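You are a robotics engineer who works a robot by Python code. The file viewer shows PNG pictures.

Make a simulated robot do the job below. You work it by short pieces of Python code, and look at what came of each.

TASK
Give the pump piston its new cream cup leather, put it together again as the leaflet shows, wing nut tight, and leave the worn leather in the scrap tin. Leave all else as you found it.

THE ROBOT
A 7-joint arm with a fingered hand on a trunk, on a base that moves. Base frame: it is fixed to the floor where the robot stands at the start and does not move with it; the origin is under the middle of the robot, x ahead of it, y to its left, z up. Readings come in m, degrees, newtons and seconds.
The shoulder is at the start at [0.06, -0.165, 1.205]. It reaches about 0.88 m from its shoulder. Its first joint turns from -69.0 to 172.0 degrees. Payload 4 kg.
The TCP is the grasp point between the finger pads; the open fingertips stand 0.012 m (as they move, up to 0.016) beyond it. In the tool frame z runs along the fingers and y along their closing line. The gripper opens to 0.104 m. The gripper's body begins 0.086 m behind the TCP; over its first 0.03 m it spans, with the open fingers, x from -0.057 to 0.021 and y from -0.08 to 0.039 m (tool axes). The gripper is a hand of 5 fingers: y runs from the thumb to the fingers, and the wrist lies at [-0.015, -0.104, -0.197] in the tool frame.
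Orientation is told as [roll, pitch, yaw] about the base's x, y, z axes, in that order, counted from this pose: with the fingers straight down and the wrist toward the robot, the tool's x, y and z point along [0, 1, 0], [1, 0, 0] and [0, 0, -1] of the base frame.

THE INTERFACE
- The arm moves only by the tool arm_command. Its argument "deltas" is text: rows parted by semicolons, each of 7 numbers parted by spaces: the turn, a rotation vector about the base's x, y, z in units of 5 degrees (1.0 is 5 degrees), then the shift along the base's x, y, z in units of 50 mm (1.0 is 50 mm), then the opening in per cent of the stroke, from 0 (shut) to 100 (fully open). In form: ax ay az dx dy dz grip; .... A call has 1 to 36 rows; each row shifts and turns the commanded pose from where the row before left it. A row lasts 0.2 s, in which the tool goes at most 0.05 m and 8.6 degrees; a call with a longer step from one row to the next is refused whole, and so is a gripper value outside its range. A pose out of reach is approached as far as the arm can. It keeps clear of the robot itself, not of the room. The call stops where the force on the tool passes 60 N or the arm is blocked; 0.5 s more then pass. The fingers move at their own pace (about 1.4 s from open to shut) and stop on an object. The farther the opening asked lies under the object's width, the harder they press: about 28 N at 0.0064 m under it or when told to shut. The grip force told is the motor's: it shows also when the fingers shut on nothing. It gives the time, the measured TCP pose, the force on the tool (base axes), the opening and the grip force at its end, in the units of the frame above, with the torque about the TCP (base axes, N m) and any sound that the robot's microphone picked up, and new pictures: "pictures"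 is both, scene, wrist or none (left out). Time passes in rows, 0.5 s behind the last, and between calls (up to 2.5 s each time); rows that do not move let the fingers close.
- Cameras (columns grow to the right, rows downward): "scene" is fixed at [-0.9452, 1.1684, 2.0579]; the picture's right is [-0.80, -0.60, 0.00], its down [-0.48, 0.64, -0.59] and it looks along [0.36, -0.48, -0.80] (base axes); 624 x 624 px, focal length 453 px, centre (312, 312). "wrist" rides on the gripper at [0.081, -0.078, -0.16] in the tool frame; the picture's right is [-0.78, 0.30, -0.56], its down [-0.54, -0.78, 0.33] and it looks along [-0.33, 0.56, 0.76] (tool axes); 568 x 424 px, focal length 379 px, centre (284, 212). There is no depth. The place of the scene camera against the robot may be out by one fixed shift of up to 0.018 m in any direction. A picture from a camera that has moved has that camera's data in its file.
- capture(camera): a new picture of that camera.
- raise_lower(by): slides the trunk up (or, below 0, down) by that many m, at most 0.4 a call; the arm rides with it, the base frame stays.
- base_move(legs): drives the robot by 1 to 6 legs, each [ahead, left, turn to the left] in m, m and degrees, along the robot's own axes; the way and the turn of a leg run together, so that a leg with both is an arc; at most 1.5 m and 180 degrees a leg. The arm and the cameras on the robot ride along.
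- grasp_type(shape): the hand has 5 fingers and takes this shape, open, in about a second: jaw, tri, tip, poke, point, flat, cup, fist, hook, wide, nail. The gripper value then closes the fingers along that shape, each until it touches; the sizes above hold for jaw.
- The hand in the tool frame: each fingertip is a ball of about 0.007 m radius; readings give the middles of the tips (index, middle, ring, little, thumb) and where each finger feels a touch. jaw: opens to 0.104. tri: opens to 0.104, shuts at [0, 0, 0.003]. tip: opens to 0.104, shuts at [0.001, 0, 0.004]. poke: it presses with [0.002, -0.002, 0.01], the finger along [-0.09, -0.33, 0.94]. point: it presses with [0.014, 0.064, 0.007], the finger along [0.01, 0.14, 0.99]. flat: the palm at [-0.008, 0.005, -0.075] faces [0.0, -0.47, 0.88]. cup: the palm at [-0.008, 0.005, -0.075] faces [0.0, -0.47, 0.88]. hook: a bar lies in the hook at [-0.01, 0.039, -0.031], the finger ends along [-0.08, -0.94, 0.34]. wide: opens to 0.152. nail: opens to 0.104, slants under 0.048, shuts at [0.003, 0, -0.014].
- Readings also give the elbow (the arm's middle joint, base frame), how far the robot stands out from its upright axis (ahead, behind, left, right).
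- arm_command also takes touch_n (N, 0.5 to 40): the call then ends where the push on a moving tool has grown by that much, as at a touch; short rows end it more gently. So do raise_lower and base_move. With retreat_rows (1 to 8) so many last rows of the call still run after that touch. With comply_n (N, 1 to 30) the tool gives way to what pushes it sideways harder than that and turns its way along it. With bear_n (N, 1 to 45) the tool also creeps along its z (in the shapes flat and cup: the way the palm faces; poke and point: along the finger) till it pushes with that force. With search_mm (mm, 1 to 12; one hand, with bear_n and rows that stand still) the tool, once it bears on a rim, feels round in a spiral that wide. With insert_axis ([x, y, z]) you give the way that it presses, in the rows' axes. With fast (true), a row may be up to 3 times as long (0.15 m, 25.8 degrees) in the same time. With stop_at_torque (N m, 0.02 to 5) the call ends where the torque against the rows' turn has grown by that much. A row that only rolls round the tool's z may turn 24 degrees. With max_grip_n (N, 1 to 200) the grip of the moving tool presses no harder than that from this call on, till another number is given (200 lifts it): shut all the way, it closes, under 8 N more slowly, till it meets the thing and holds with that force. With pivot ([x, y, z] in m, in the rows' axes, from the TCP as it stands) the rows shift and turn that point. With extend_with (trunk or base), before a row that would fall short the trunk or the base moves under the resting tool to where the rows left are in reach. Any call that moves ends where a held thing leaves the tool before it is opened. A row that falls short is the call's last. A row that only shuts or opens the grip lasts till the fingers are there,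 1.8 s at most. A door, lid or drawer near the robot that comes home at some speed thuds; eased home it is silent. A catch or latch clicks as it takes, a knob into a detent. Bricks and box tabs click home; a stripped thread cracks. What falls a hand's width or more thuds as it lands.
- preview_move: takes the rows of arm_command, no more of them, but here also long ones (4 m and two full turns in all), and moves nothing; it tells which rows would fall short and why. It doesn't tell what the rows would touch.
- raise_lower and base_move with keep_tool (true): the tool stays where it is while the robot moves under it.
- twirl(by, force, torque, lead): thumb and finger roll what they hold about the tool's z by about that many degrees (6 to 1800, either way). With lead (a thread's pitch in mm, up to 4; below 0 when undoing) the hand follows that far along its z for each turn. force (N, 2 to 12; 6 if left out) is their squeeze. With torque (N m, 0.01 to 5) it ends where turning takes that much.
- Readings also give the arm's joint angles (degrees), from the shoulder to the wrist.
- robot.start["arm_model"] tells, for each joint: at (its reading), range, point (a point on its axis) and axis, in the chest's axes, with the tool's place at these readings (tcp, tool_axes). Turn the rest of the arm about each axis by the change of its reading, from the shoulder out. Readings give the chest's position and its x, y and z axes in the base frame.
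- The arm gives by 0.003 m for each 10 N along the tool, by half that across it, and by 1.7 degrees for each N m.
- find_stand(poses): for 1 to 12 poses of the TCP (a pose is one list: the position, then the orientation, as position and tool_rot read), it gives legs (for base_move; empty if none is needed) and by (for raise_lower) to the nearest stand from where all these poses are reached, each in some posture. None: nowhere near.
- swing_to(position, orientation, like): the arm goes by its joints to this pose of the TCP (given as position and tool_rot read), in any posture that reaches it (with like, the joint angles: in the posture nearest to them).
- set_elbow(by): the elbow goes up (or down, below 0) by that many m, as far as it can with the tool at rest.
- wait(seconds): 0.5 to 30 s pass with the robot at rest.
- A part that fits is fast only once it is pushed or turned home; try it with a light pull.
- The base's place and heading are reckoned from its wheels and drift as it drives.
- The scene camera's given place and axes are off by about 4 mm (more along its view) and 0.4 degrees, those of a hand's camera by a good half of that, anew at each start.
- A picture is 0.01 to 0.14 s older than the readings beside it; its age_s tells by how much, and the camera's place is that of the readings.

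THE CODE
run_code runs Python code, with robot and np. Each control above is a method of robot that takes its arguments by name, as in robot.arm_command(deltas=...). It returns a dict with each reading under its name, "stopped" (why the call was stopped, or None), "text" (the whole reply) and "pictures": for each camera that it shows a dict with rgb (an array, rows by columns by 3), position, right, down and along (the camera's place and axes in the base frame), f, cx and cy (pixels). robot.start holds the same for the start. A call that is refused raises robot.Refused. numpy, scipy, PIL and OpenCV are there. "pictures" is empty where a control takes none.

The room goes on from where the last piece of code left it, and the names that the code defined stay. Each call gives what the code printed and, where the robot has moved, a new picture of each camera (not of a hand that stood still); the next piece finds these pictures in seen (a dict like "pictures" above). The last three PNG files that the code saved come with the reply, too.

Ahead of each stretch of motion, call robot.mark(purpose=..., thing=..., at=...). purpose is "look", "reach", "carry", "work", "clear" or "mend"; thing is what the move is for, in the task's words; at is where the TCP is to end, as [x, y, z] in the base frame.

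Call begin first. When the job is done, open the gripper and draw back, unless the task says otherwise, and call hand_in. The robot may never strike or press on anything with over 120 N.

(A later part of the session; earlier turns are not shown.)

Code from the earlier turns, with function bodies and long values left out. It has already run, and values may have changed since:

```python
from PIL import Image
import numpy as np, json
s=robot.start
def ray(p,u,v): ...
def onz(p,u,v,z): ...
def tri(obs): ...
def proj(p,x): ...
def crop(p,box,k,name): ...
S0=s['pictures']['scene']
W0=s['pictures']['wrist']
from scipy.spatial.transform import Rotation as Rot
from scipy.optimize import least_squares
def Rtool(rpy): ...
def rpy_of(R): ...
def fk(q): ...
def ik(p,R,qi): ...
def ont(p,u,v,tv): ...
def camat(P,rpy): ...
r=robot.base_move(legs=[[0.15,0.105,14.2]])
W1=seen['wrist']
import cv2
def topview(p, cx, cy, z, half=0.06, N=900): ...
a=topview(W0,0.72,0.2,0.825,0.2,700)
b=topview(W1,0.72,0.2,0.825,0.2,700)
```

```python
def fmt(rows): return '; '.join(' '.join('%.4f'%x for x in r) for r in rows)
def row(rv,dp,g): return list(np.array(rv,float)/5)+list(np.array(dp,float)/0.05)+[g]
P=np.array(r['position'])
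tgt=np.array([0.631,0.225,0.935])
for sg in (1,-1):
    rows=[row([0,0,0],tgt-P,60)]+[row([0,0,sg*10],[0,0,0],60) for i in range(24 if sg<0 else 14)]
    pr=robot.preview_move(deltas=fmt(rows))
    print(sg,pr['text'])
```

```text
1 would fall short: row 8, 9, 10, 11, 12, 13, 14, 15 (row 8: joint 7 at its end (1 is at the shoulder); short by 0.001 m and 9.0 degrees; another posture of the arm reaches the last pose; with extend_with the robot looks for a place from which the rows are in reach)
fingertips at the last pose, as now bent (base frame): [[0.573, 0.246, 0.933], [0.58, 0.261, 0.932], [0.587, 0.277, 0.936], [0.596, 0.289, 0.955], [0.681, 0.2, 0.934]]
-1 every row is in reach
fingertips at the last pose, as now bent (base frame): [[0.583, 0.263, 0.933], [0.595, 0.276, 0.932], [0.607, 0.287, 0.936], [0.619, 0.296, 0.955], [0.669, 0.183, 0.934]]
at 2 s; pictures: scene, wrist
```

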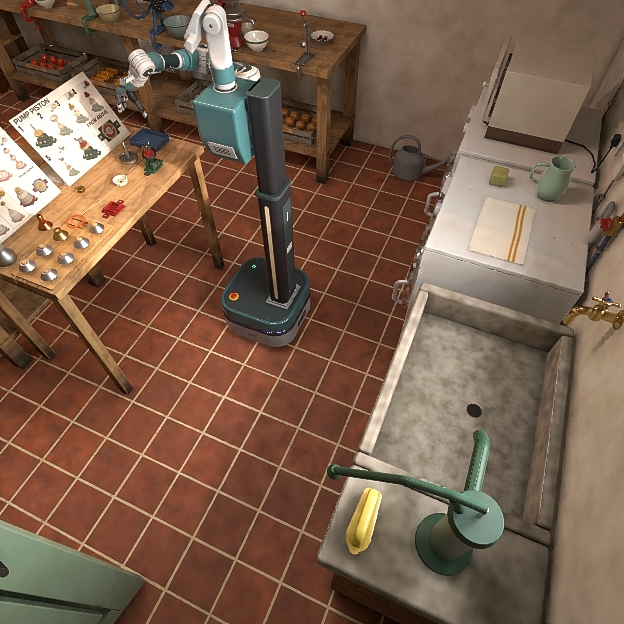

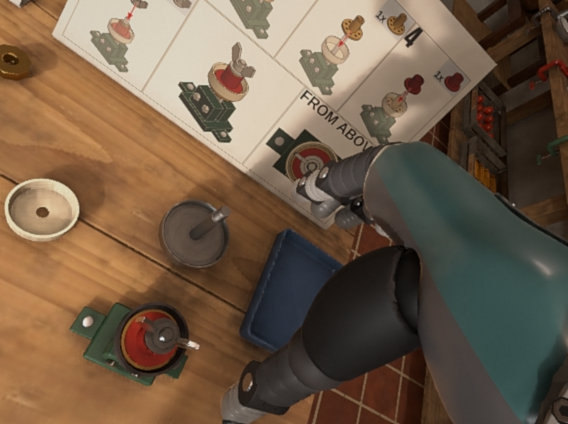

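```python
LOG=[]
def show(r):
    print('t',r['time'],'P',r['position'],'rot',r['tool_rot'],'F',r['contact_force'],'T',r['wrist_torque'],'w',r['grip_width'],'gf',r['grip_force'],'stop',r['stopped'])
    for l in r['text'].split('\n'):
        k=l.split(':')[0]
        if k not in ('time','position','tool_rot','contact_force','wrist_torque','grip_width','grip_force','shape','elbow','trunk travel left (down, up)','robot x, y, heading','stands out','chest position','chest axes'): print('   ',l)
cur=dict(r=r,g=100)
def cmd(rows,quiet=False,**kw):
    r=robot.arm_command(deltas=fmt(rows),**kw);cur['r']=r;cur['g']=rows[-1][6];LOG.append(r)
    if not quiet: show(r)
    return r
def ease(N):
    if N<=2: return np.ones(N)/N
    w=np.ones(N);w[0]=w[-1]=0.5
    return w/w.sum()
def seg(dp,dyaw=0,g0=None,g1=None,v=0.03,w=8.0,N=None):
    g0=cur['g'] if g0 is None else g0;g1=g0 if g1 is None else g1
    dp=np.array(dp,float)
    if N is None:
        N=int(np.ceil(max(np.linalg.norm(dp)/v,abs(dyaw)/w,1e-6)));N=N+1 if N>1 else N
    e=ease(N);c=np.cumsum(e)
    return [row([0,0,dyaw*e[i]],dp*e[i],g0+(g1-g0)*c[i]) for i in range(N)]
def pos(): return np.array(cur['r']['position'])
robot.mark(purpose="reach",thing="wing nut",at=[0.631,0.225,0.935])
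r=robot.grasp_type(shape='tri');cur['r']=r;show(r)
rows=seg(np.array([0.634,0.225,1.015])-pos(),-90,100,80)
r=cmd(rows,pictures='wrist');W2=r['pictures']['wrist'];R2=r
```

```text
t 3.1 P [0.6472, 0.2256, 1.0713] rot [0.1, 0.2, 13.8] F [0.3, 0.2, -0.4] T [0.0, -0.02, -0.01] w 0.1024 gf 0.1 stop None
    fingertips: [[0.008, 0.0581, 0.0026], [-0.0083, 0.059, 0.0034], [-0.025, -0.0074, -0.0525], [-0.0376, -0.0091, -0.0562], [-0.0002, -0.0602, 0.0021]]
    joint angles: [81.6, 32.9, -68.4, 116.8, -126.1, 100.3, -106.9]
t 7.0 P [0.6308, 0.2245, 1.0159] rot [0.0, 0.1, -76.0] F [0.8, -0.3, -0.2] T [-0.03, 0.01, 0.0] w 0.081 gf 0.0 stop None
    fingertips: [[0.0093, 0.0491, 0.0049], [-0.0083, 0.0491, 0.004], [-0.0248, -0.0071, -0.0548], [-0.0375, -0.0085, -0.0616], [-0.0005, -0.0493, 0.0023]]
    joint angles: [101.7, 11.9, -102.9, 90.0, -87.9, 115.4, -15.6]
    joints allow a turn about the tool's z of: [210.0, -140.0]
at 7 s; pictures: scene, wrist
```

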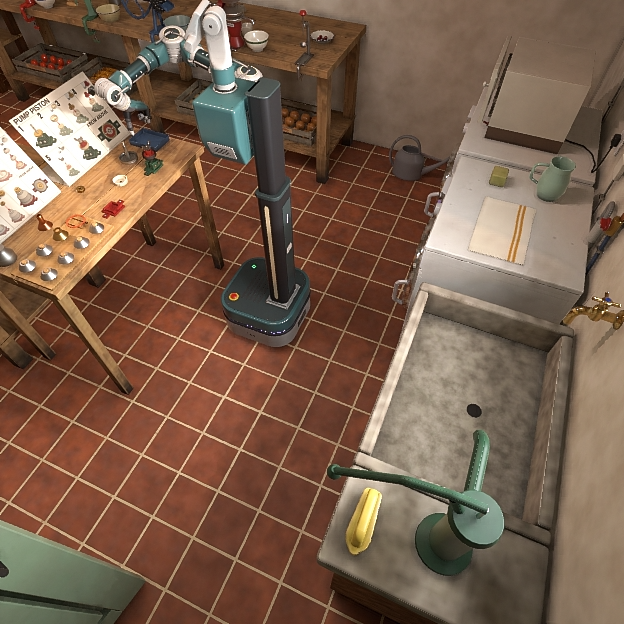

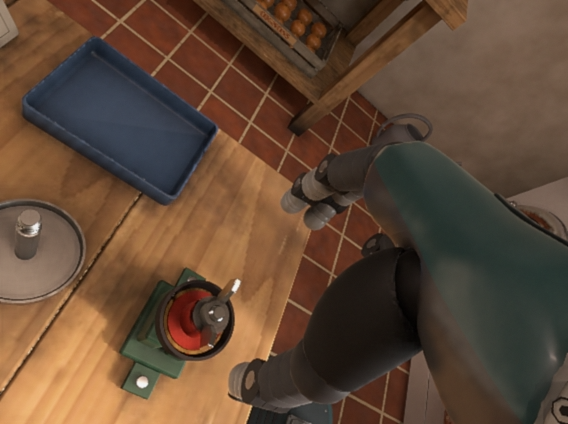

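```python
crop(W2,(115,260,255,405),8,'a.png')
crop(W2,(0,190,100,310),8,'b.png')
print({k:v for k,v in W2.items() if k!='rgb'})
```

```text
{'position': array([0.6925, 0.3202, 1.1749]), 'right': array([-0.6811, -0.4759,  0.5565]), 'down': array([-0.7065,  0.6267, -0.3287]), 'along': array([-0.1924, -0.617 , -0.7631]), 'f': 379.3, 'cx': 284.0, 'cy': 212.0, 'age_s': 0.03}
at 7 s; pictures: a.png, b.png
```

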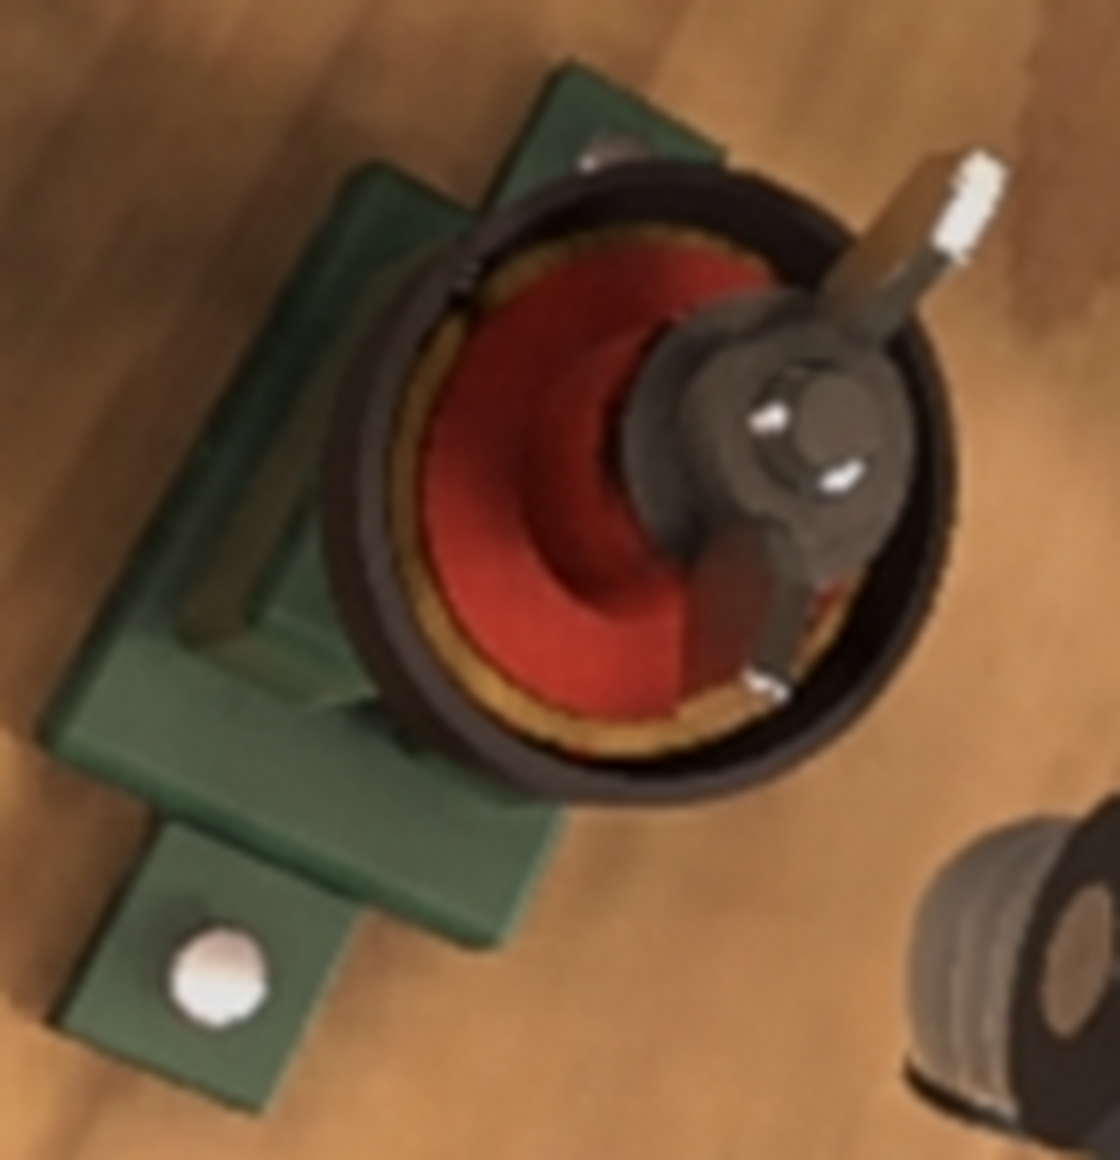

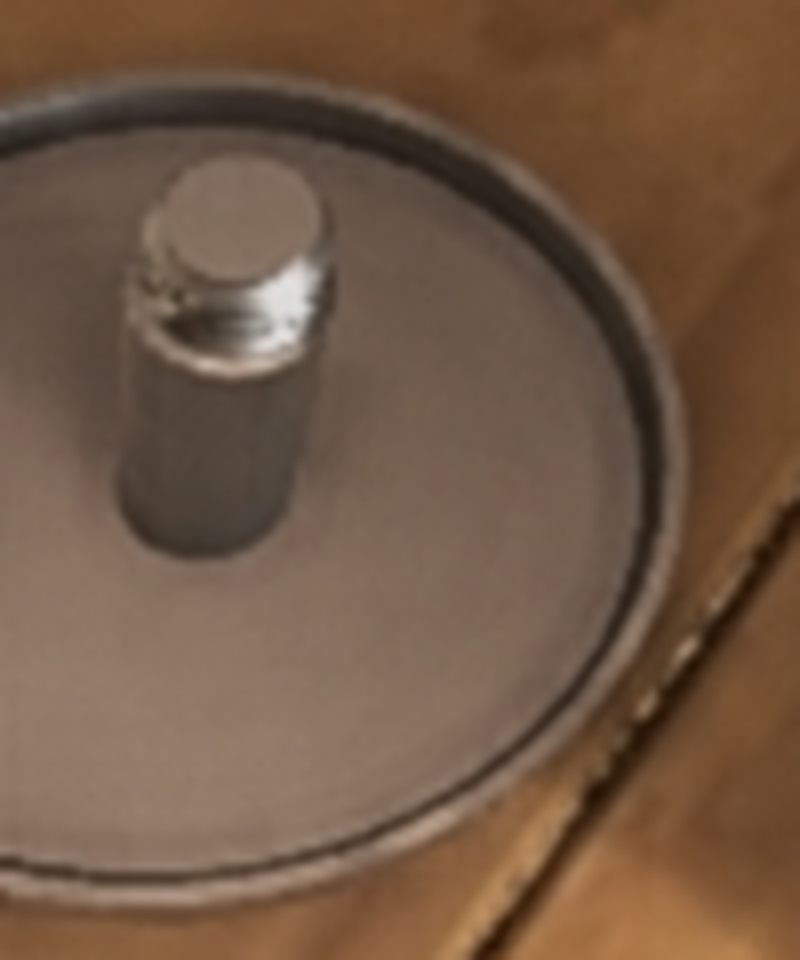

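```python
def c1(x,y): return (W1,60+x/7,280+y/7)
def c2(x,y): return (W2,115+x/8,260+y/8)
print('rodtop',tri([c1(757,373),c2(836,418)]))
print('screw',tri([c1(195,292),c2(220,975)]))
print('ear corner',tri([c1(68,347),c2(262,1110)]),tri([c1(178,185),c2(52,1020)]))
print('wingA peak',tri([c1(900,440),c2(950,250)]))
print('wingB peak',tri([c1(590,275),c2(770,680)]))
print('pegtop',tri([(W1,140+513/6,180+188/6),(W2,243/8,190+218/8)]))
print('pegbase',tri([(W1,194.7,234.2),(W2,203/8,190+490/8)]))
```

```text
rodtop (array([0.6276, 0.2274, 0.9411]), [0.001, 0.001])
screw (array([0.6166, 0.2715, 0.8405]), [0.0012, 0.0012])
ear corner (array([0.6036, 0.2777, 0.8355]), [0.0011, 0.0011]) (array([0.6258, 0.2827, 0.8351]), [0.0012, 0.0012])
wingA peak (array([0.6301, 0.2126, 0.9474]), [0.0013, 0.0013])
wingB peak (array([0.6219, 0.2489, 0.9493]), [0.0013, 0.0013])
pegtop (array([0.7484, 0.2555, 0.9253]), [0.0012, 0.0012])
pegbase (array([0.7479, 0.2561, 0.8494]), [0.0011, 0.0011])
at 7 s; pictures: none, as the robot has not moved
```

```python
rows=seg(np.array([0.628,0.227,0.972])-pos(),-167.2-cur['r']['tool_rot'][2],80,60)
r=cmd(rows,pictures='wrist');W3=r['pictures']['wrist'];R3=r
print({k:v for k,v in W3.items() if k!='rgb'})
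```

```text
t 10.0 P [0.6284, 0.2279, 0.9728] rot [0.1, -0.3, -167.3] F [0.9, -0.3, 0.6] T [0.02, 0.02, 0.02] w 0.0634 gf 0.1 stop None
    fingertips: [[0.0079, 0.0392, 0.0048], [-0.0087, 0.0378, 0.0045], [-0.0248, -0.0071, -0.0548], [-0.0375, -0.0085, -0.0616], [-0.0005, -0.0391, 0.0024]]
    joint angles: [98.6, 13.7, -112.4, 67.9, -45.7, 98.8, 49.9]
    joints allow a turn about the tool's z of: [120.0, -230.0]
{'position': array([0.7213, 0.1668, 1.131 ]), 'right': array([-0.4583,  0.6934,  0.556 ]), 'down': array([ 0.639 ,  0.6918, -0.3363]), 'along': array([-0.6179,  0.2012, -0.7601]), 'f': 379.3, 'cx': 284.0, 'cy': 212.0, 'age_s': 0.04}
at 10 s; pictures: scene, wrist
```

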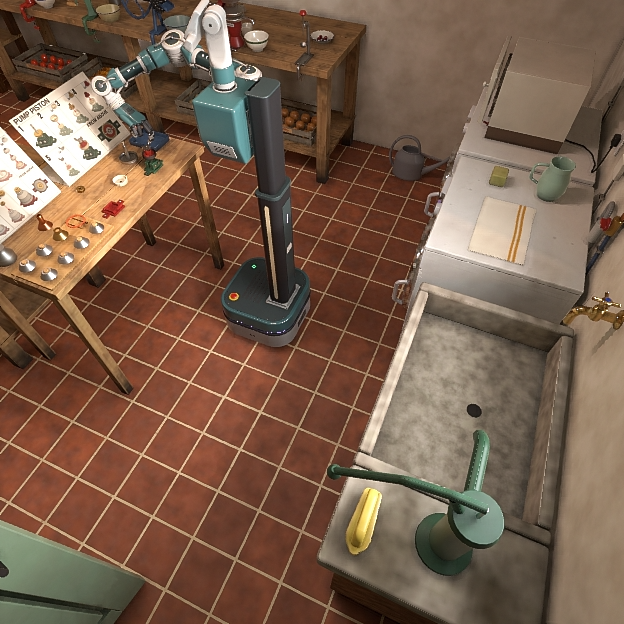

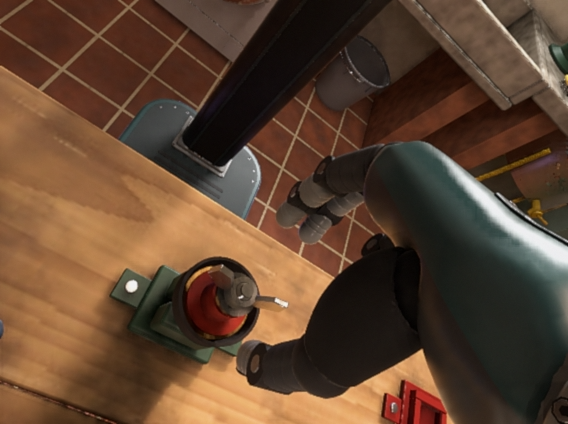

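```python
crop(W3,(105,245,295,375),6,'a.png')
crop(W3,(195,255,295,345),11,'b.png')
```

```text
at 10 s; pictures: a.png, b.png
```

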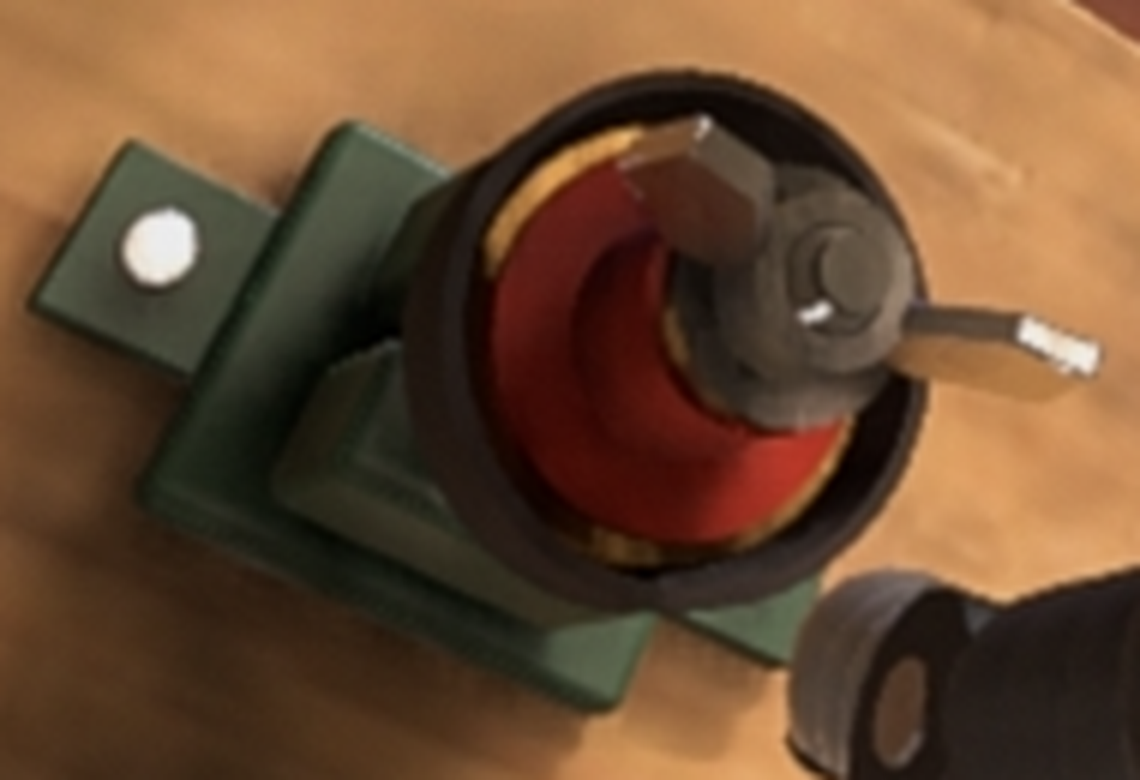

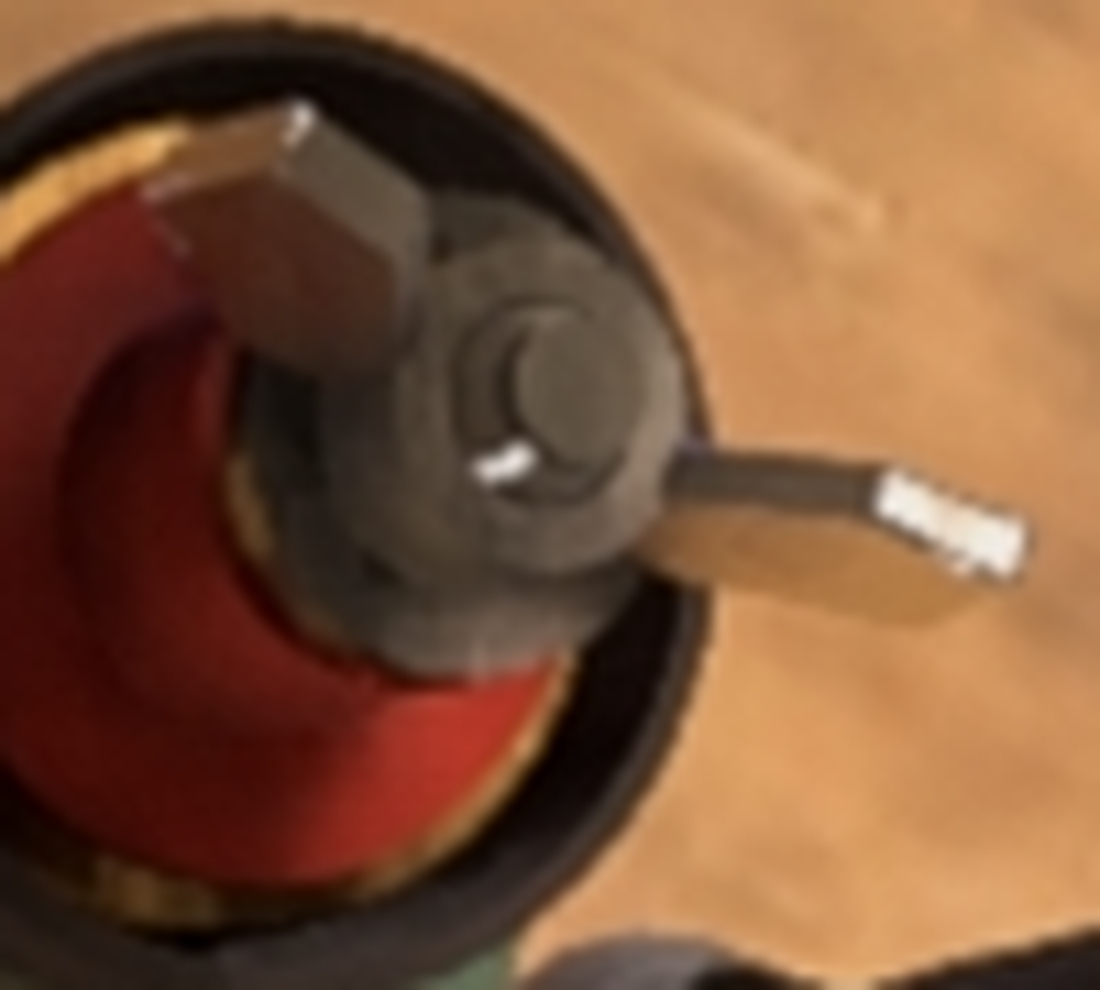

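```python
def c3(x,y): return (W3,105+x/6,245+y/6)
pts=dict(
 rodtop=[c1(757,373),c2(836,418),c3(850,268)],
 screw1=[c1(195,292),c2(220,975)],
 screw2=[c2(618,166),c3(160,246)],
 e1a=[c1(68,347),c2(262,1110)],
 e1b=[c1(178,185),c2(52,1020),c3(782,667)],
 e2a=[c1(828,688),c2(728,152),c3(130,140)],
 e2b=[c1(893,538),c2(570,58),c3(28,303)],
 wA=[c1(900,440),c2(950,250),c3(700,128)],
 wB=[c1(590,275),c2(770,680),c3(1020,327)],
 pegtop=[(W1,140+513/6,180+188/6),(W2,243/8,190+218/8)],
 pegbase=[(W1,194.7,234.2),(W2,203/8,190+490/8)])
for k,v in pts.items(): print(k,tri(v))
def fixcam(p,e):
    C=np.array([p['right'],p['down'],p['along']]).T
    C2=C@Rot.from_rotvec(np.radians(e[:3])).as_matrix()
    q=dict(p);q.update(position=p['position']+C@(e[3:6]/1000),right=C2[:,0],down=C2[:,1],along=C2[:,2]);return q
def bundle(pts):
    keys=list(pts);x0=np.r_[np.zeros(6),np.concatenate([tri(pts[k])[0] for k in keys])]
    def f(x):
        out=list(x[:3]/0.25)+list(x[3:6]/2.5)
        for i,k in enumerate(keys):
            for p,u,v in pts[k]:
                out+=list((proj(fixcam(p,x[:6]),x[6+3*i:9+3*i])-[u,v])/0.5)
        return np.array(out)
    rr=least_squares(f,x0,x_scale=np.r_[np.ones(6),np.ones(len(x0)-6)*0.001])
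    C=np.linalg.inv(rr.jac.T@rr.jac);sd=np.sqrt(np.diag(C))
    print('cam',rr.x[:6],sd[:6],'rms px',np.sqrt(np.mean(rr.fun[6:]**2))*0.5)
    for i,k in enumerate(keys): print(k,rr.x[6+3*i:9+3*i],sd[6+3*i:9+3*i])
    return rr.x[:6],{k:rr.x[6+3*i:9+3*i] for i,k in enumerate(keys)}
E,X=bundle(pts)
```

```text
rodtop (array([0.6271, 0.2268, 0.9406]), [0.0011, 0.0014, 0.0013])
screw1 (array([0.6166, 0.2715, 0.8405]), [0.0012, 0.0012])
screw2 (array([0.6365, 0.1832, 0.8385]), [0.0014, 0.0014])
e1a (array([0.6036, 0.2777, 0.8355]), [0.0011, 0.0011])
e1b (array([0.6253, 0.2825, 0.8364]), [0.0011, 0.0016, 0.0012])
e2a (array([0.6289, 0.1718, 0.8396]), [0.0016, 0.0019, 0.0009])
e2b (array([0.65  , 0.1763, 0.8376]), [0.0013, 0.0013, 0.0005])
wA (array([0.629 , 0.2091, 0.9427]), [0.0031, 0.0025, 0.0039])
wB (array([0.621 , 0.246 , 0.9429]), [0.0031, 0.0025, 0.0033])
pegtop (array([0.7484, 0.2555, 0.9253]), [0.0012, 0.0012])
pegbase (array([0.7479, 0.2561, 0.8494]), [0.0011, 0.0011])
cam [ 0.2343 -0.4698  0.9075 -6.6765  6.146  -9.1045] [0.1642 0.1722 0.191  1.8594 1.0971 2.1474] rms px 1.11035667521311
rodtop [0.6239 0.2291 0.9104] [0.0003 0.0003 0.0035]
screw1 [0.6129 0.2781 0.7888] [0.0005 0.0005 0.0047]
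screw2 [0.636  0.1785 0.7955] [0.0005 0.0005 0.0042]
e1a [0.5981 0.2853 0.7833] [0.0006 0.0006 0.0047]
e1b [0.6233 0.2918 0.7894] [0.0004 0.0006 0.0042]
e2a [0.6256 0.1653 0.7912] [0.0005 0.0006 0.0043]
e2b [0.65   0.1701 0.7881] [0.0004 0.0006 0.0044]
wA [0.6254 0.2085 0.912 ] [0.0003 0.0003 0.0035]
wB [0.6171 0.2506 0.9132] [0.0003 0.0004 0.0034]
pegtop [0.7648 0.2568 0.8811] [0.0014 0.0007 0.0043]
pegbase [0.7653 0.2581 0.7926] [0.0013 0.0008 0.0052]
at 10 s; pictures: none, as the robot has not moved
```

```python
p2={k:v for k,v in pts.items() if k not in('wA','wB')}
E,X=bundle(p2)
for rr in (R2,R3): print(rr['robot x, y, heading'],rr['chest position'],rr['chest axes'])
ims=[topview(W,0.66,0.2,0.825,0.16,600) for W in (W1,W2,W3,W0)]
Image.fromarray(np.vstack([np.hstack(ims[:2]),np.hstack(ims[2:])])).save('a.png')
```

```text
cam [ 0.1041 -0.3122  0.6952 -2.5742  3.1578 -4.3609] [0.1688 0.1777 0.1966 1.9161 1.134  2.1744] rms px 0.775479651009124
rodtop [0.6255 0.2281 0.9261] [0.0003 0.0003 0.0037]
screw1 [0.615  0.2751 0.8151] [0.0005 0.0006 0.005 ]
screw2 [0.636  0.1809 0.8177] [0.0005 0.0006 0.0045]
e1a [0.6012 0.2818 0.8098] [0.0006 0.0006 0.005 ]
e1b [0.6245 0.2873 0.813 ] [0.0004 0.0007 0.0045]
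e2a [0.6271 0.1687 0.8159] [0.0004 0.0007 0.0046]
e2b [0.6498 0.1733 0.8133] [0.0004 0.0006 0.0047]
pegtop [0.7564 0.2561 0.904 ] [0.0015 0.0007 0.0046]
pegbase [0.7567 0.257  0.8215] [0.0015 0.0007 0.0055]
[0.138, 0.1265, 14.0] [0.1396, 0.1224, 1.2037] [[0.9707, 0.2403, -0.003], [-0.2403, 0.9707, 0.0012], [0.0032, -0.0004, 1.0]]
[0.138, 0.1265, 14.0] [0.1395, 0.1215, 1.2066] [[0.9707, 0.2403, -0.0033], [-0.2403, 0.9707, 0.0014], [0.0036, -0.0006, 1.0]]
at 10 s; pictures: a.png
```

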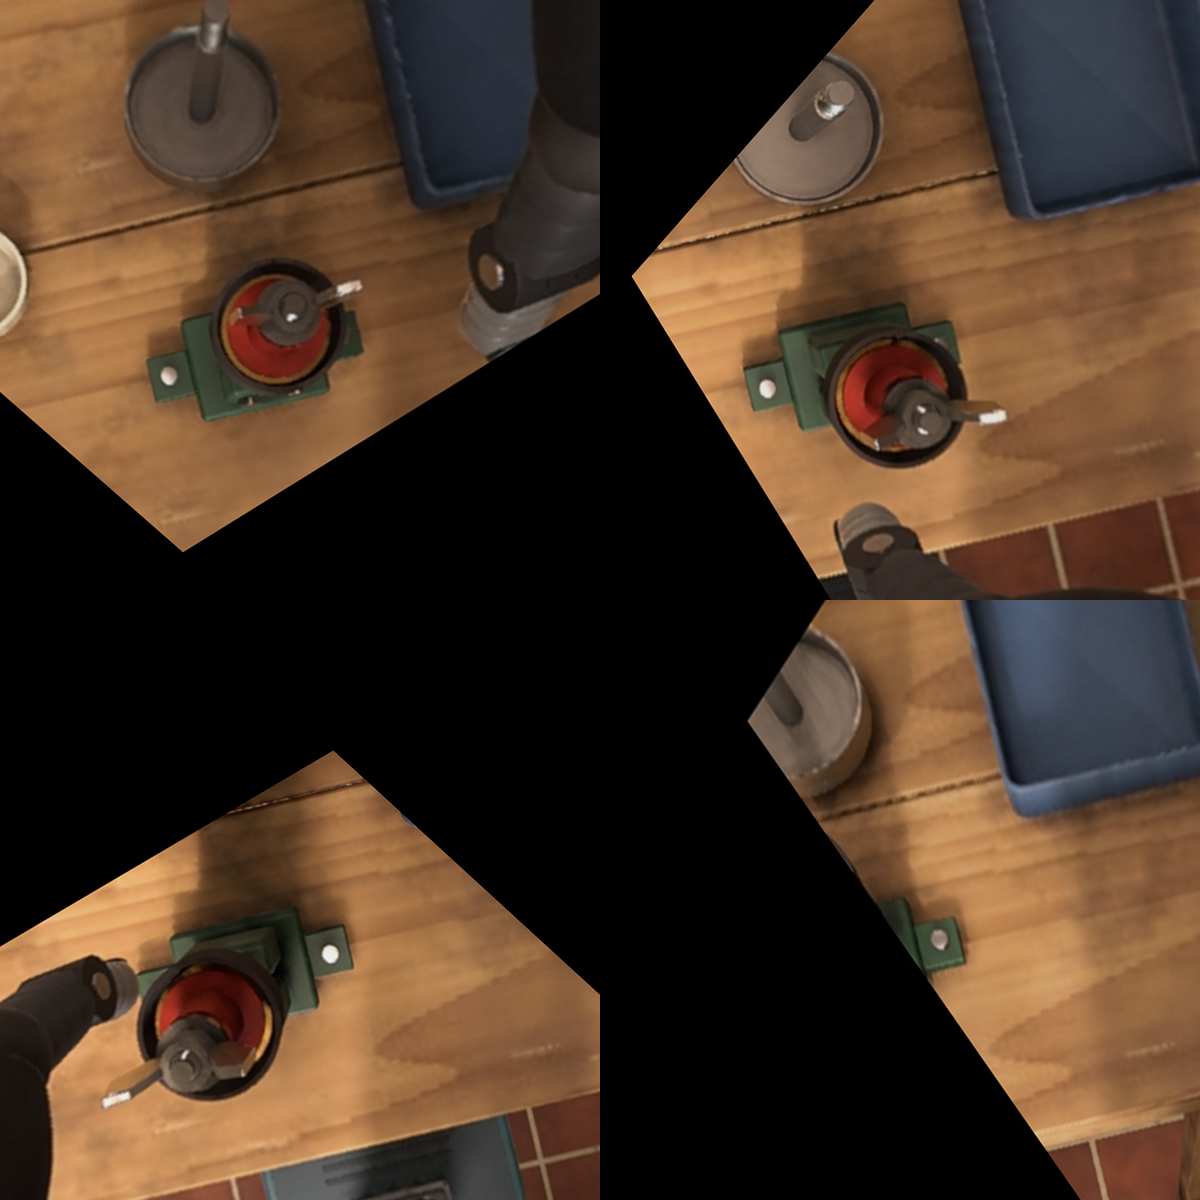

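```python
from PIL import ImageDraw
def tipsW(r):
    R=Rtool(r['tool_rot']);return [np.array(r['position'])+R@np.array(x) for x in r['fingertips']]
def overlay(p,box,k,name,circles=(),spheres=(),points=(),cam=None):
    cam=cam or p
    im=Image.fromarray(p['rgb']).crop(box); im=im.resize((int(im.width*k),int(im.height*k)),Image.BICUBIC);d=ImageDraw.Draw(im)
    T=lambda x:tuple((proj(cam,x)-box[:2])*k)
    a=np.linspace(0,2*np.pi,49)
    for c in circles:
        col=c[2] if len(c)>2 else (0,255,0)
        for x in a: 
            u,v=T(np.array(c[0])+c[1]*np.array([np.cos(x),np.sin(x),0]));d.ellipse((u-1.2,v-1.2,u+1.2,v+1.2),fill=col)
    for c,rad in spheres:
        dd=c-cam['position'];dd/=np.linalg.norm(dd);e1=np.cross(dd,[0,0,1]);e1/=np.linalg.norm(e1);e2=np.cross(dd,e1)
        for x in a:
            u,v=T(c+rad*(e1*np.cos(x)+e2*np.sin(x)));d.ellipse((u-1.2,v-1.2,u+1.2,v+1.2),fill=(0,255,255))
    for x in points:
        u,v=T(x);d.line((u-6,v,u+6,v),fill=(255,255,0));d.line((u,v-6,u,v+6),fill=(255,255,0))
    if name: im.save(name)
    return im
overlay(W3,(220,170,350,400),5,'a.png',spheres=[(x,0.007) for x in tipsW(R3)])
overlay(W2,(210,170,350,420),5,'b.png',spheres=[(x,0.007) for x in tipsW(R2)])
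for W,rr in ((W0,s),(W2,R2),(W3,R3)):
    R=Rtool(rr['tool_rot']);print(R.T@(W['position']-rr['position']),R.T@W['along'],R.T@W['right'])
```

```text
[ 0.0807 -0.0789 -0.1587] [-0.3343  0.5558  0.7611] [-0.7749  0.2976 -0.5577]
[ 0.083  -0.0782 -0.1589] [-0.336   0.5535  0.7621] [-0.776  0.296 -0.557]
[ 0.0803 -0.0764 -0.1585] [-0.3335  0.5546  0.7624] [-0.7762  0.2976 -0.5558]
at 10 s; pictures: a.png, b.png
```

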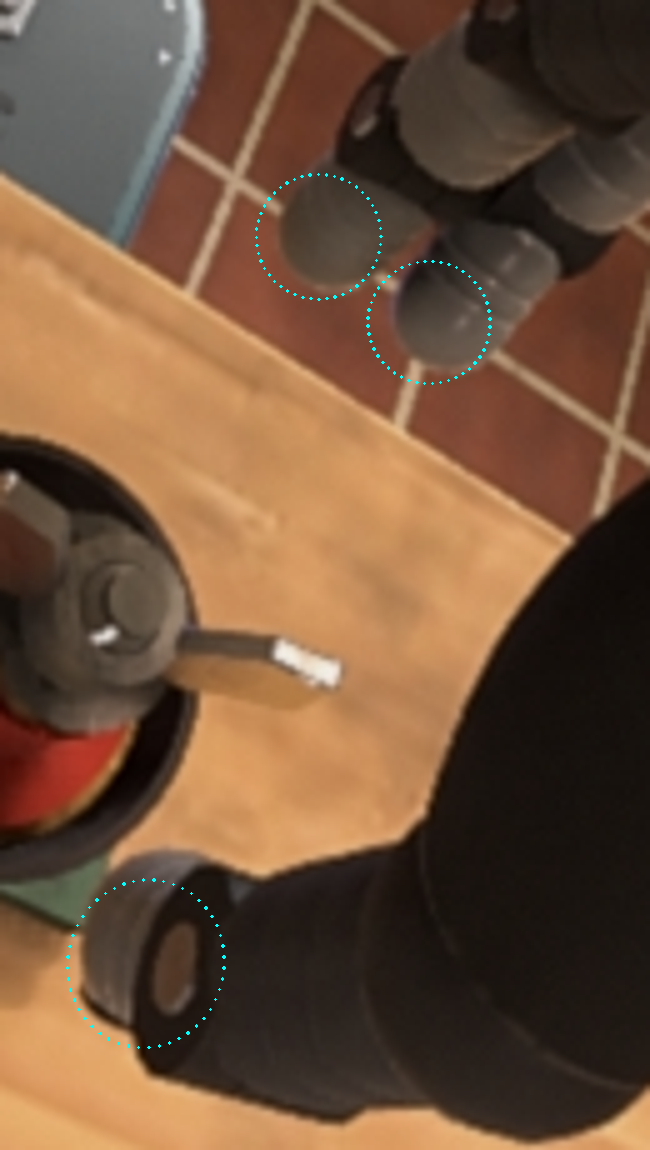

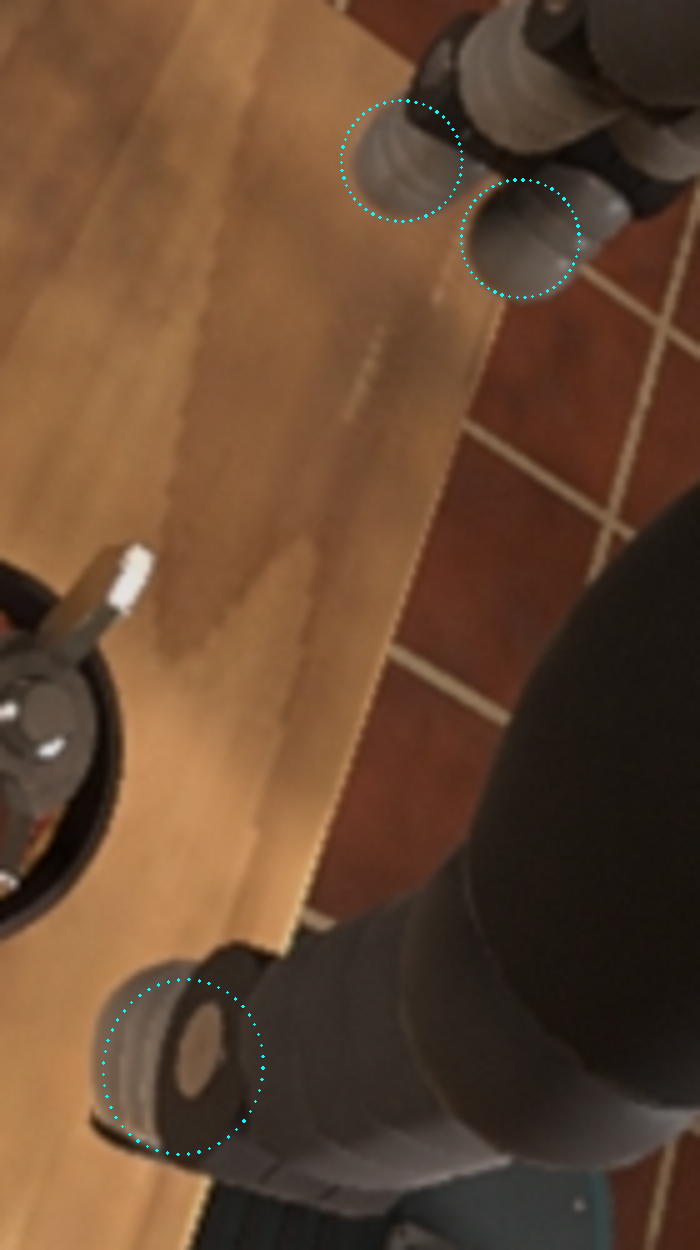

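```python
for i in range(4):
    c=robot.capture(camera='wrist');p=c['pictures']['wrist']
    print(c.get('time'),c.get('position'),c.get('tool_rot'),p['position'],p['along'],p['right'],np.abs(p['rgb'].astype(float)-W3['rgb']).mean())
print(c['text'])
for W,rr in ((W0,s),(W2,R2),(W3,R3)):
    pp,RR,_=fk(np.array(rr['joint angles']));Cc=np.array(rr['chest axes']).T
    print(np.array(rr['chest position'])+Cc@pp,rr['position'],rpy_of(Cc@RR),rr['tool_rot'])
```

```text
None None None [0.7213 0.1668 1.131 ] [-0.6179  0.2012 -0.7601] [-0.4583  0.6934  0.556 ] 3.985786772521924
None None None [0.7213 0.1668 1.131 ] [-0.6179  0.2012 -0.7601] [-0.4583  0.6934  0.556 ] 1.5672114447692445
None None None [0.7213 0.1668 1.131 ] [-0.6179  0.2012 -0.7601] [-0.4583  0.6934  0.556 ] 5.5458438524227125
None None None [0.7213 0.1668 1.131 ] [-0.6179  0.2012 -0.7601] [-0.4583  0.6934  0.556 ] 1.8700491075383117
taken
[ 0.5158 -0.0201  1.0721] [0.5202, -0.0232, 1.0729] [-0.0417 -0.1338  0.0357] [0.1, 0.0, 0.0]
[0.6284 0.2263 1.0169] [0.6308, 0.2245, 1.0159] [  0.0858   0.1186 -76.0271] [0.0, 0.1, -76.0]
[0.6241 0.2287 0.9724] [0.6284, 0.2279, 0.9728] [   0.2241   -0.107  -167.2192] [0.1, -0.3, -167.3]
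at 10 s; pictures: none, as the robot has not moved
```

```python
MP=np.array([0.0812,-0.0779,-0.1588])
MR=Rot.from_matrix(np.array([Rtool(rr['tool_rot']).T@np.array([W['right'],W['down'],W['along']]).T for W,rr in ((W0,s),(W2,R2),(W3,R3))])).mean().as_matrix()
toolcam=dict(position=MP,right=MR[:,0],down=MR[:,1],along=MR[:,2],f=379.3,cx=284.,cy=212.)
tipobs=[(np.array(R3['fingertips'][0]),220+333/5,170+237/5),(np.array(R3['fingertips'][1]),220+449/5,170+316/5),
        (np.array(R2['fingertips'][0]),210+407/5,170+160/5),(np.array(R2['fingertips'][1]),210+524/5,170+247/5)]
for x,u,v in tipobs: print(proj(toolcam,x),u,v)
def bundle2(pts,views,loose=()):
    keys=list(pts);nv=len(views);x0=np.r_[np.zeros(6+6*nv),np.concatenate([tri(pts[k])[0] for k in keys])];o=6+6*nv
    def cams(x): return {id(W):fixcam(W,x[:6]+x[6+6*i:12+6*i]) for i,W in enumerate(views)}
    def f(x):
        out=list(x[:3]/0.25)+list(x[3:6]/2.5)
        for i,W in enumerate(views):
            k=3 if any(W is L for L in loose) else 1
            out+=list(x[6+6*i:9+6*i]/0.1/k)+list(x[9+6*i:12+6*i]/0.9/k)
        tc=fixcam(toolcam,x[:6])
        for xx,u,v in tipobs: out+=list((proj(tc,xx)-[u,v])/1.5)
        cs=cams(x)
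        for i,k in enumerate(keys):
            for p,u,v in pts[k]: out+=list((proj(cs[id(p)],x[o+3*i:o+3+3*i])-[u,v])/0.5)
        return np.array(out)
    rr=least_squares(f,x0,x_scale=np.r_[np.ones(o),np.ones(len(x0)-o)*0.001])
    sd=np.sqrt(np.diag(np.linalg.inv(rr.jac.T@rr.jac)))
    print('cam',rr.x[:6],sd[:6],'cost',2*rr.cost,len(rr.fun)-len(x0))
    print(rr.x[6:o].reshape(-1,6))
    for i,k in enumerate(keys): print(k,rr.x[o+3*i:o+3+3*i],sd[o+3*i:o+3+3*i])
    return rr.x[:6],{k:rr.x[o+3*i:o+3+3*i] for i,k in enumerate(keys)},cams(rr.x)
p2['e2a']=p2['e2a'][:3]+[(W0,27.9,145)];p2['e2b']=p2['e2b'][:3]+[(W0,37.4,125)];p2['screw2']=p2['screw2'][:2]+[(W0,22,128.3)];p2['pegbase']=p2['pegbase'][:2]+[(W0,24.3,13)]
E,X,CS=bundle2(p2,[W0,W1,W2,W3],loose=[W0])
```

```text
[284.9638 216.1163] 286.6 217.4
[306.8484 233.1551] 309.8 233.2
[288.0542 201.4664] 291.4 202.0
[311.882  217.1258] 314.8 219.4
cam [ 0.0556 -0.1237  0.0773 -1.1373 -0.1041 -3.2343] [0.1695 0.2019 0.1871 0.9009 0.7459 1.7369] cost 32.13329527039145 33
[[ 0.0772  0.0256  0.0126 -0.1989 -1.8463  1.1486]
 [-0.0158 -0.0306  0.0436 -0.3059  0.4663 -0.5476]
 [ 0.0013  0.071  -0.0375  0.7893 -0.0392  0.3346]
 [-0.0536 -0.0459  0.0087 -0.2801  1.1766 -0.399 ]]
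rodtop [0.6264 0.2269 0.9345] [0.0007 0.0007 0.0018]
screw1 [0.6151 0.2728 0.831 ] [0.0008 0.0009 0.0033]
screw2 [0.6372 0.1817 0.8316] [0.0007 0.0008 0.0031]
e1a [0.6017 0.2791 0.8259] [0.0009 0.001  0.0034]
e1b [0.6246 0.2845 0.8261] [0.0008 0.001  0.0031]
e2a [0.6279 0.1694 0.8272] [0.0008 0.0009 0.0032]
e2b [0.6505 0.1748 0.828 ] [0.0007 0.0009 0.0032]
pegtop [0.7514 0.256  0.9177] [0.0015 0.0009 0.0029]
pegbase [0.751  0.2567 0.8394] [0.0015 0.0009 0.0038]
at 10 s; pictures: none, as the robot has not moved
```

```python
C3=CS[id(W3)];C2=CS[id(W2)];C1=CS[id(W1)]
AXY=X['rodtop'][:2].copy()
def fitc(cam,uv,axy=None,z0=0.92):
    axy=AXY if axy is None else axy
    def f(x): return [np.linalg.norm(onz(cam,u,v,x[0])[:2]-axy)-x[1] for u,v in uv]
    rr=least_squares(f,[z0,0.01],x_scale=0.001);return rr.x.round(4),np.abs(rr.fun).max().round(4)
b3=lambda L:[(195+x/11,255+y/11) for x,y in L]
a3=lambda L:[(105+x/6,245+y/6) for x,y in L]
a2=lambda L:[(115+x/8,260+y/8) for x,y in L]
print('rod top',fitc(C3,b3([(512,385),(570,310),(645,385),(590,465),(535,445)])))
print('hub bore',fitc(C3,b3([(455,390),(530,298),(545,503),(600,485),(475,325)])))
print('hub top',fitc(C3,b3([(680,400),(620,275),(540,232),(560,570),(650,520),(450,500),(400,390)])))
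print('hub foot',fitc(C3,b3([(320,420),(345,520),(400,580)])))
print('flange',fitc(C3,b3([(228,450),(270,575),(350,650),(450,682),(560,650),(635,580),(245,360)])),fitc(C3,b3([(450,190),(520,205),(635,580),(560,645),(250,400),(290,560)])))
print('collar foot',fitc(C3,a3([(572,320),(590,265),(640,232),(600,410),(680,460),(740,455)])),fitc(C2,a2([(525,470),(550,380),(545,555),(620,615),(680,610),(600,340)])))
print('red rim',fitc(C3,a3([(497,290),(550,205),(620,165),(540,470),(620,530),(700,545),(790,500),(840,425)])),fitc(C2,a2([(425,480),(470,325),(560,260),(680,238),(460,630),(560,710),(660,720)])))
print('brass rim',fitc(C2,a2([(392,480),(440,330),(560,235),(680,222),(440,660),(560,745),(660,757),(760,720),(850,600)])))
print('cup rim outer',fitc(C2,a2([(660,160),(800,200),(920,330),(957,480),(910,650),(800,760),(360,480),(420,320)])),fitc(C3,a3([(690,70),(800,110),(900,240),(925,380),(880,510),(580,95),(490,170),(445,330)])))
print('cup foot',fitc(C3,a3([(405,340),(420,440),(480,545),(560,595),(640,610)])),fitc(C2,a2([(322,500),(340,620),(420,735),(345,380),(520,790)])))
for nm,(x,y) in dict(wApeak=(700,128),wAend=(628,163),wBpeak=(1020,327),wBend=(1097,360),wBlow=(1045,398),wBroot=(905,318),wAroot=(770,190)).items():
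    o,d=ray(C3,105+x/6,245+y/6);nn=np.array([np.cos(np.radians(12.8)),np.sin(np.radians(12.8)),0])
    q=o+d*((np.r_[AXY,0]-o)@nn)/(d@nn);print(nm,q,np.linalg.norm(q[:2]-AXY))
```

```text
rod top (array([0.9352, 0.0041]), np.float64(0.0003))
hub bore (array([0.9317, 0.0055]), np.float64(0.0003))
hub top (array([0.9316, 0.0087]), np.float64(0.0006))
hub foot (array([0.927 , 0.0114]), np.float64(0.0002))
flange (array([0.921 , 0.0138]), np.float64(0.0006)) (array([0.9224, 0.0132]), np.float64(0.0001))
collar foot (array([0.8973, 0.0137]), np.float64(0.0015)) (array([0.8955, 0.0132]), np.float64(0.0004))
red rim (array([0.8951, 0.0217]), np.float64(0.0017)) (array([0.8938, 0.0222]), np.float64(0.0006))
brass rim (array([0.8921, 0.0247]), np.float64(0.0008))
cup rim outer (array([0.8999, 0.0287]), np.float64(0.0009)) (array([0.8994, 0.0288]), np.float64(0.0007))
cup foot (array([0.887 , 0.0287]), np.float64(0.0003)) (array([0.8866, 0.029 ]), np.float64(0.0002))
wApeak [0.6316 0.204  0.9456] 0.023518861697751657
wAend [0.6317 0.2037 0.9301] 0.023865852250437202
wBpeak [0.623  0.2419 0.9429] 0.015366634603173087
wBend [0.6212 0.2497 0.9453] 0.02332394991030974
wBlow [0.6204 0.2534 0.9305] 0.027108712264848754
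wBroot [0.6244 0.2357 0.9306] 0.009004822139263922
wAroot [0.6293 0.2138 0.9414] 0.01346150307346869
at 10 s; pictures: none, as the robot has not moved
```

```python
TC=fixcam(toolcam,E)
TCR=np.array([TC['right'],TC['down'],TC['along']]).T
def tcp_from_cam(C):
    R=np.array([C['right'],C['down'],C['along']]).T@TCR.T
    return C['position']-R@TC['position'],R
for C,rr in ((C2,R2),(C3,R3)):
    pp,RR=tcp_from_cam(C);print(pp,rpy_of(RR),rr['position'],rr['tool_rot'])
pp,RR=tcp_from_cam(C3)
d=np.r_[AXY,0.9320]-pp;print(d)
rows=seg(d,0,60,40,v=0.012)
r=cmd(rows,pictures='wrist',touch_n=4);W4=r['pictures']['wrist'];R4=r
crop(W4,(215,215,345,355),8,'a.png')
```

```text
[0.6315 0.2247 1.0163] [ -0.1032   0.1114 -76.0967] [0.6308, 0.2245, 1.0159] [0.0, 0.1, -76.0]
[0.6281 0.2288 0.972 ] [   0.194    -0.2226 -167.2984] [0.6284, 0.2279, 0.9728] [0.1, -0.3, -167.3]
[-0.0017 -0.0018 -0.04  ]
t 12.0 P [0.6255, 0.2271, 0.9311] rot [0.1, -0.3, -167.2] F [0.0, 0.0, 0.5] T [0.02, 0.0, 0.03] w 0.0399 gf 0.0 stop None
    fingertips: [[0.0075, 0.0282, 0.0044], [-0.0091, 0.028, 0.0033], [-0.0248, -0.0071, -0.0548], [-0.0355, -0.0077, -0.0621], [0.0002, -0.028, 0.0029]]
    joint angles: [95.0, 13.5, -113.6, 67.4, -48.1, 95.8, 48.5]
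    joints allow a turn about the tool's z of: [110.0, -230.0]
at 12 s; pictures: scene, wrist, a.png
```

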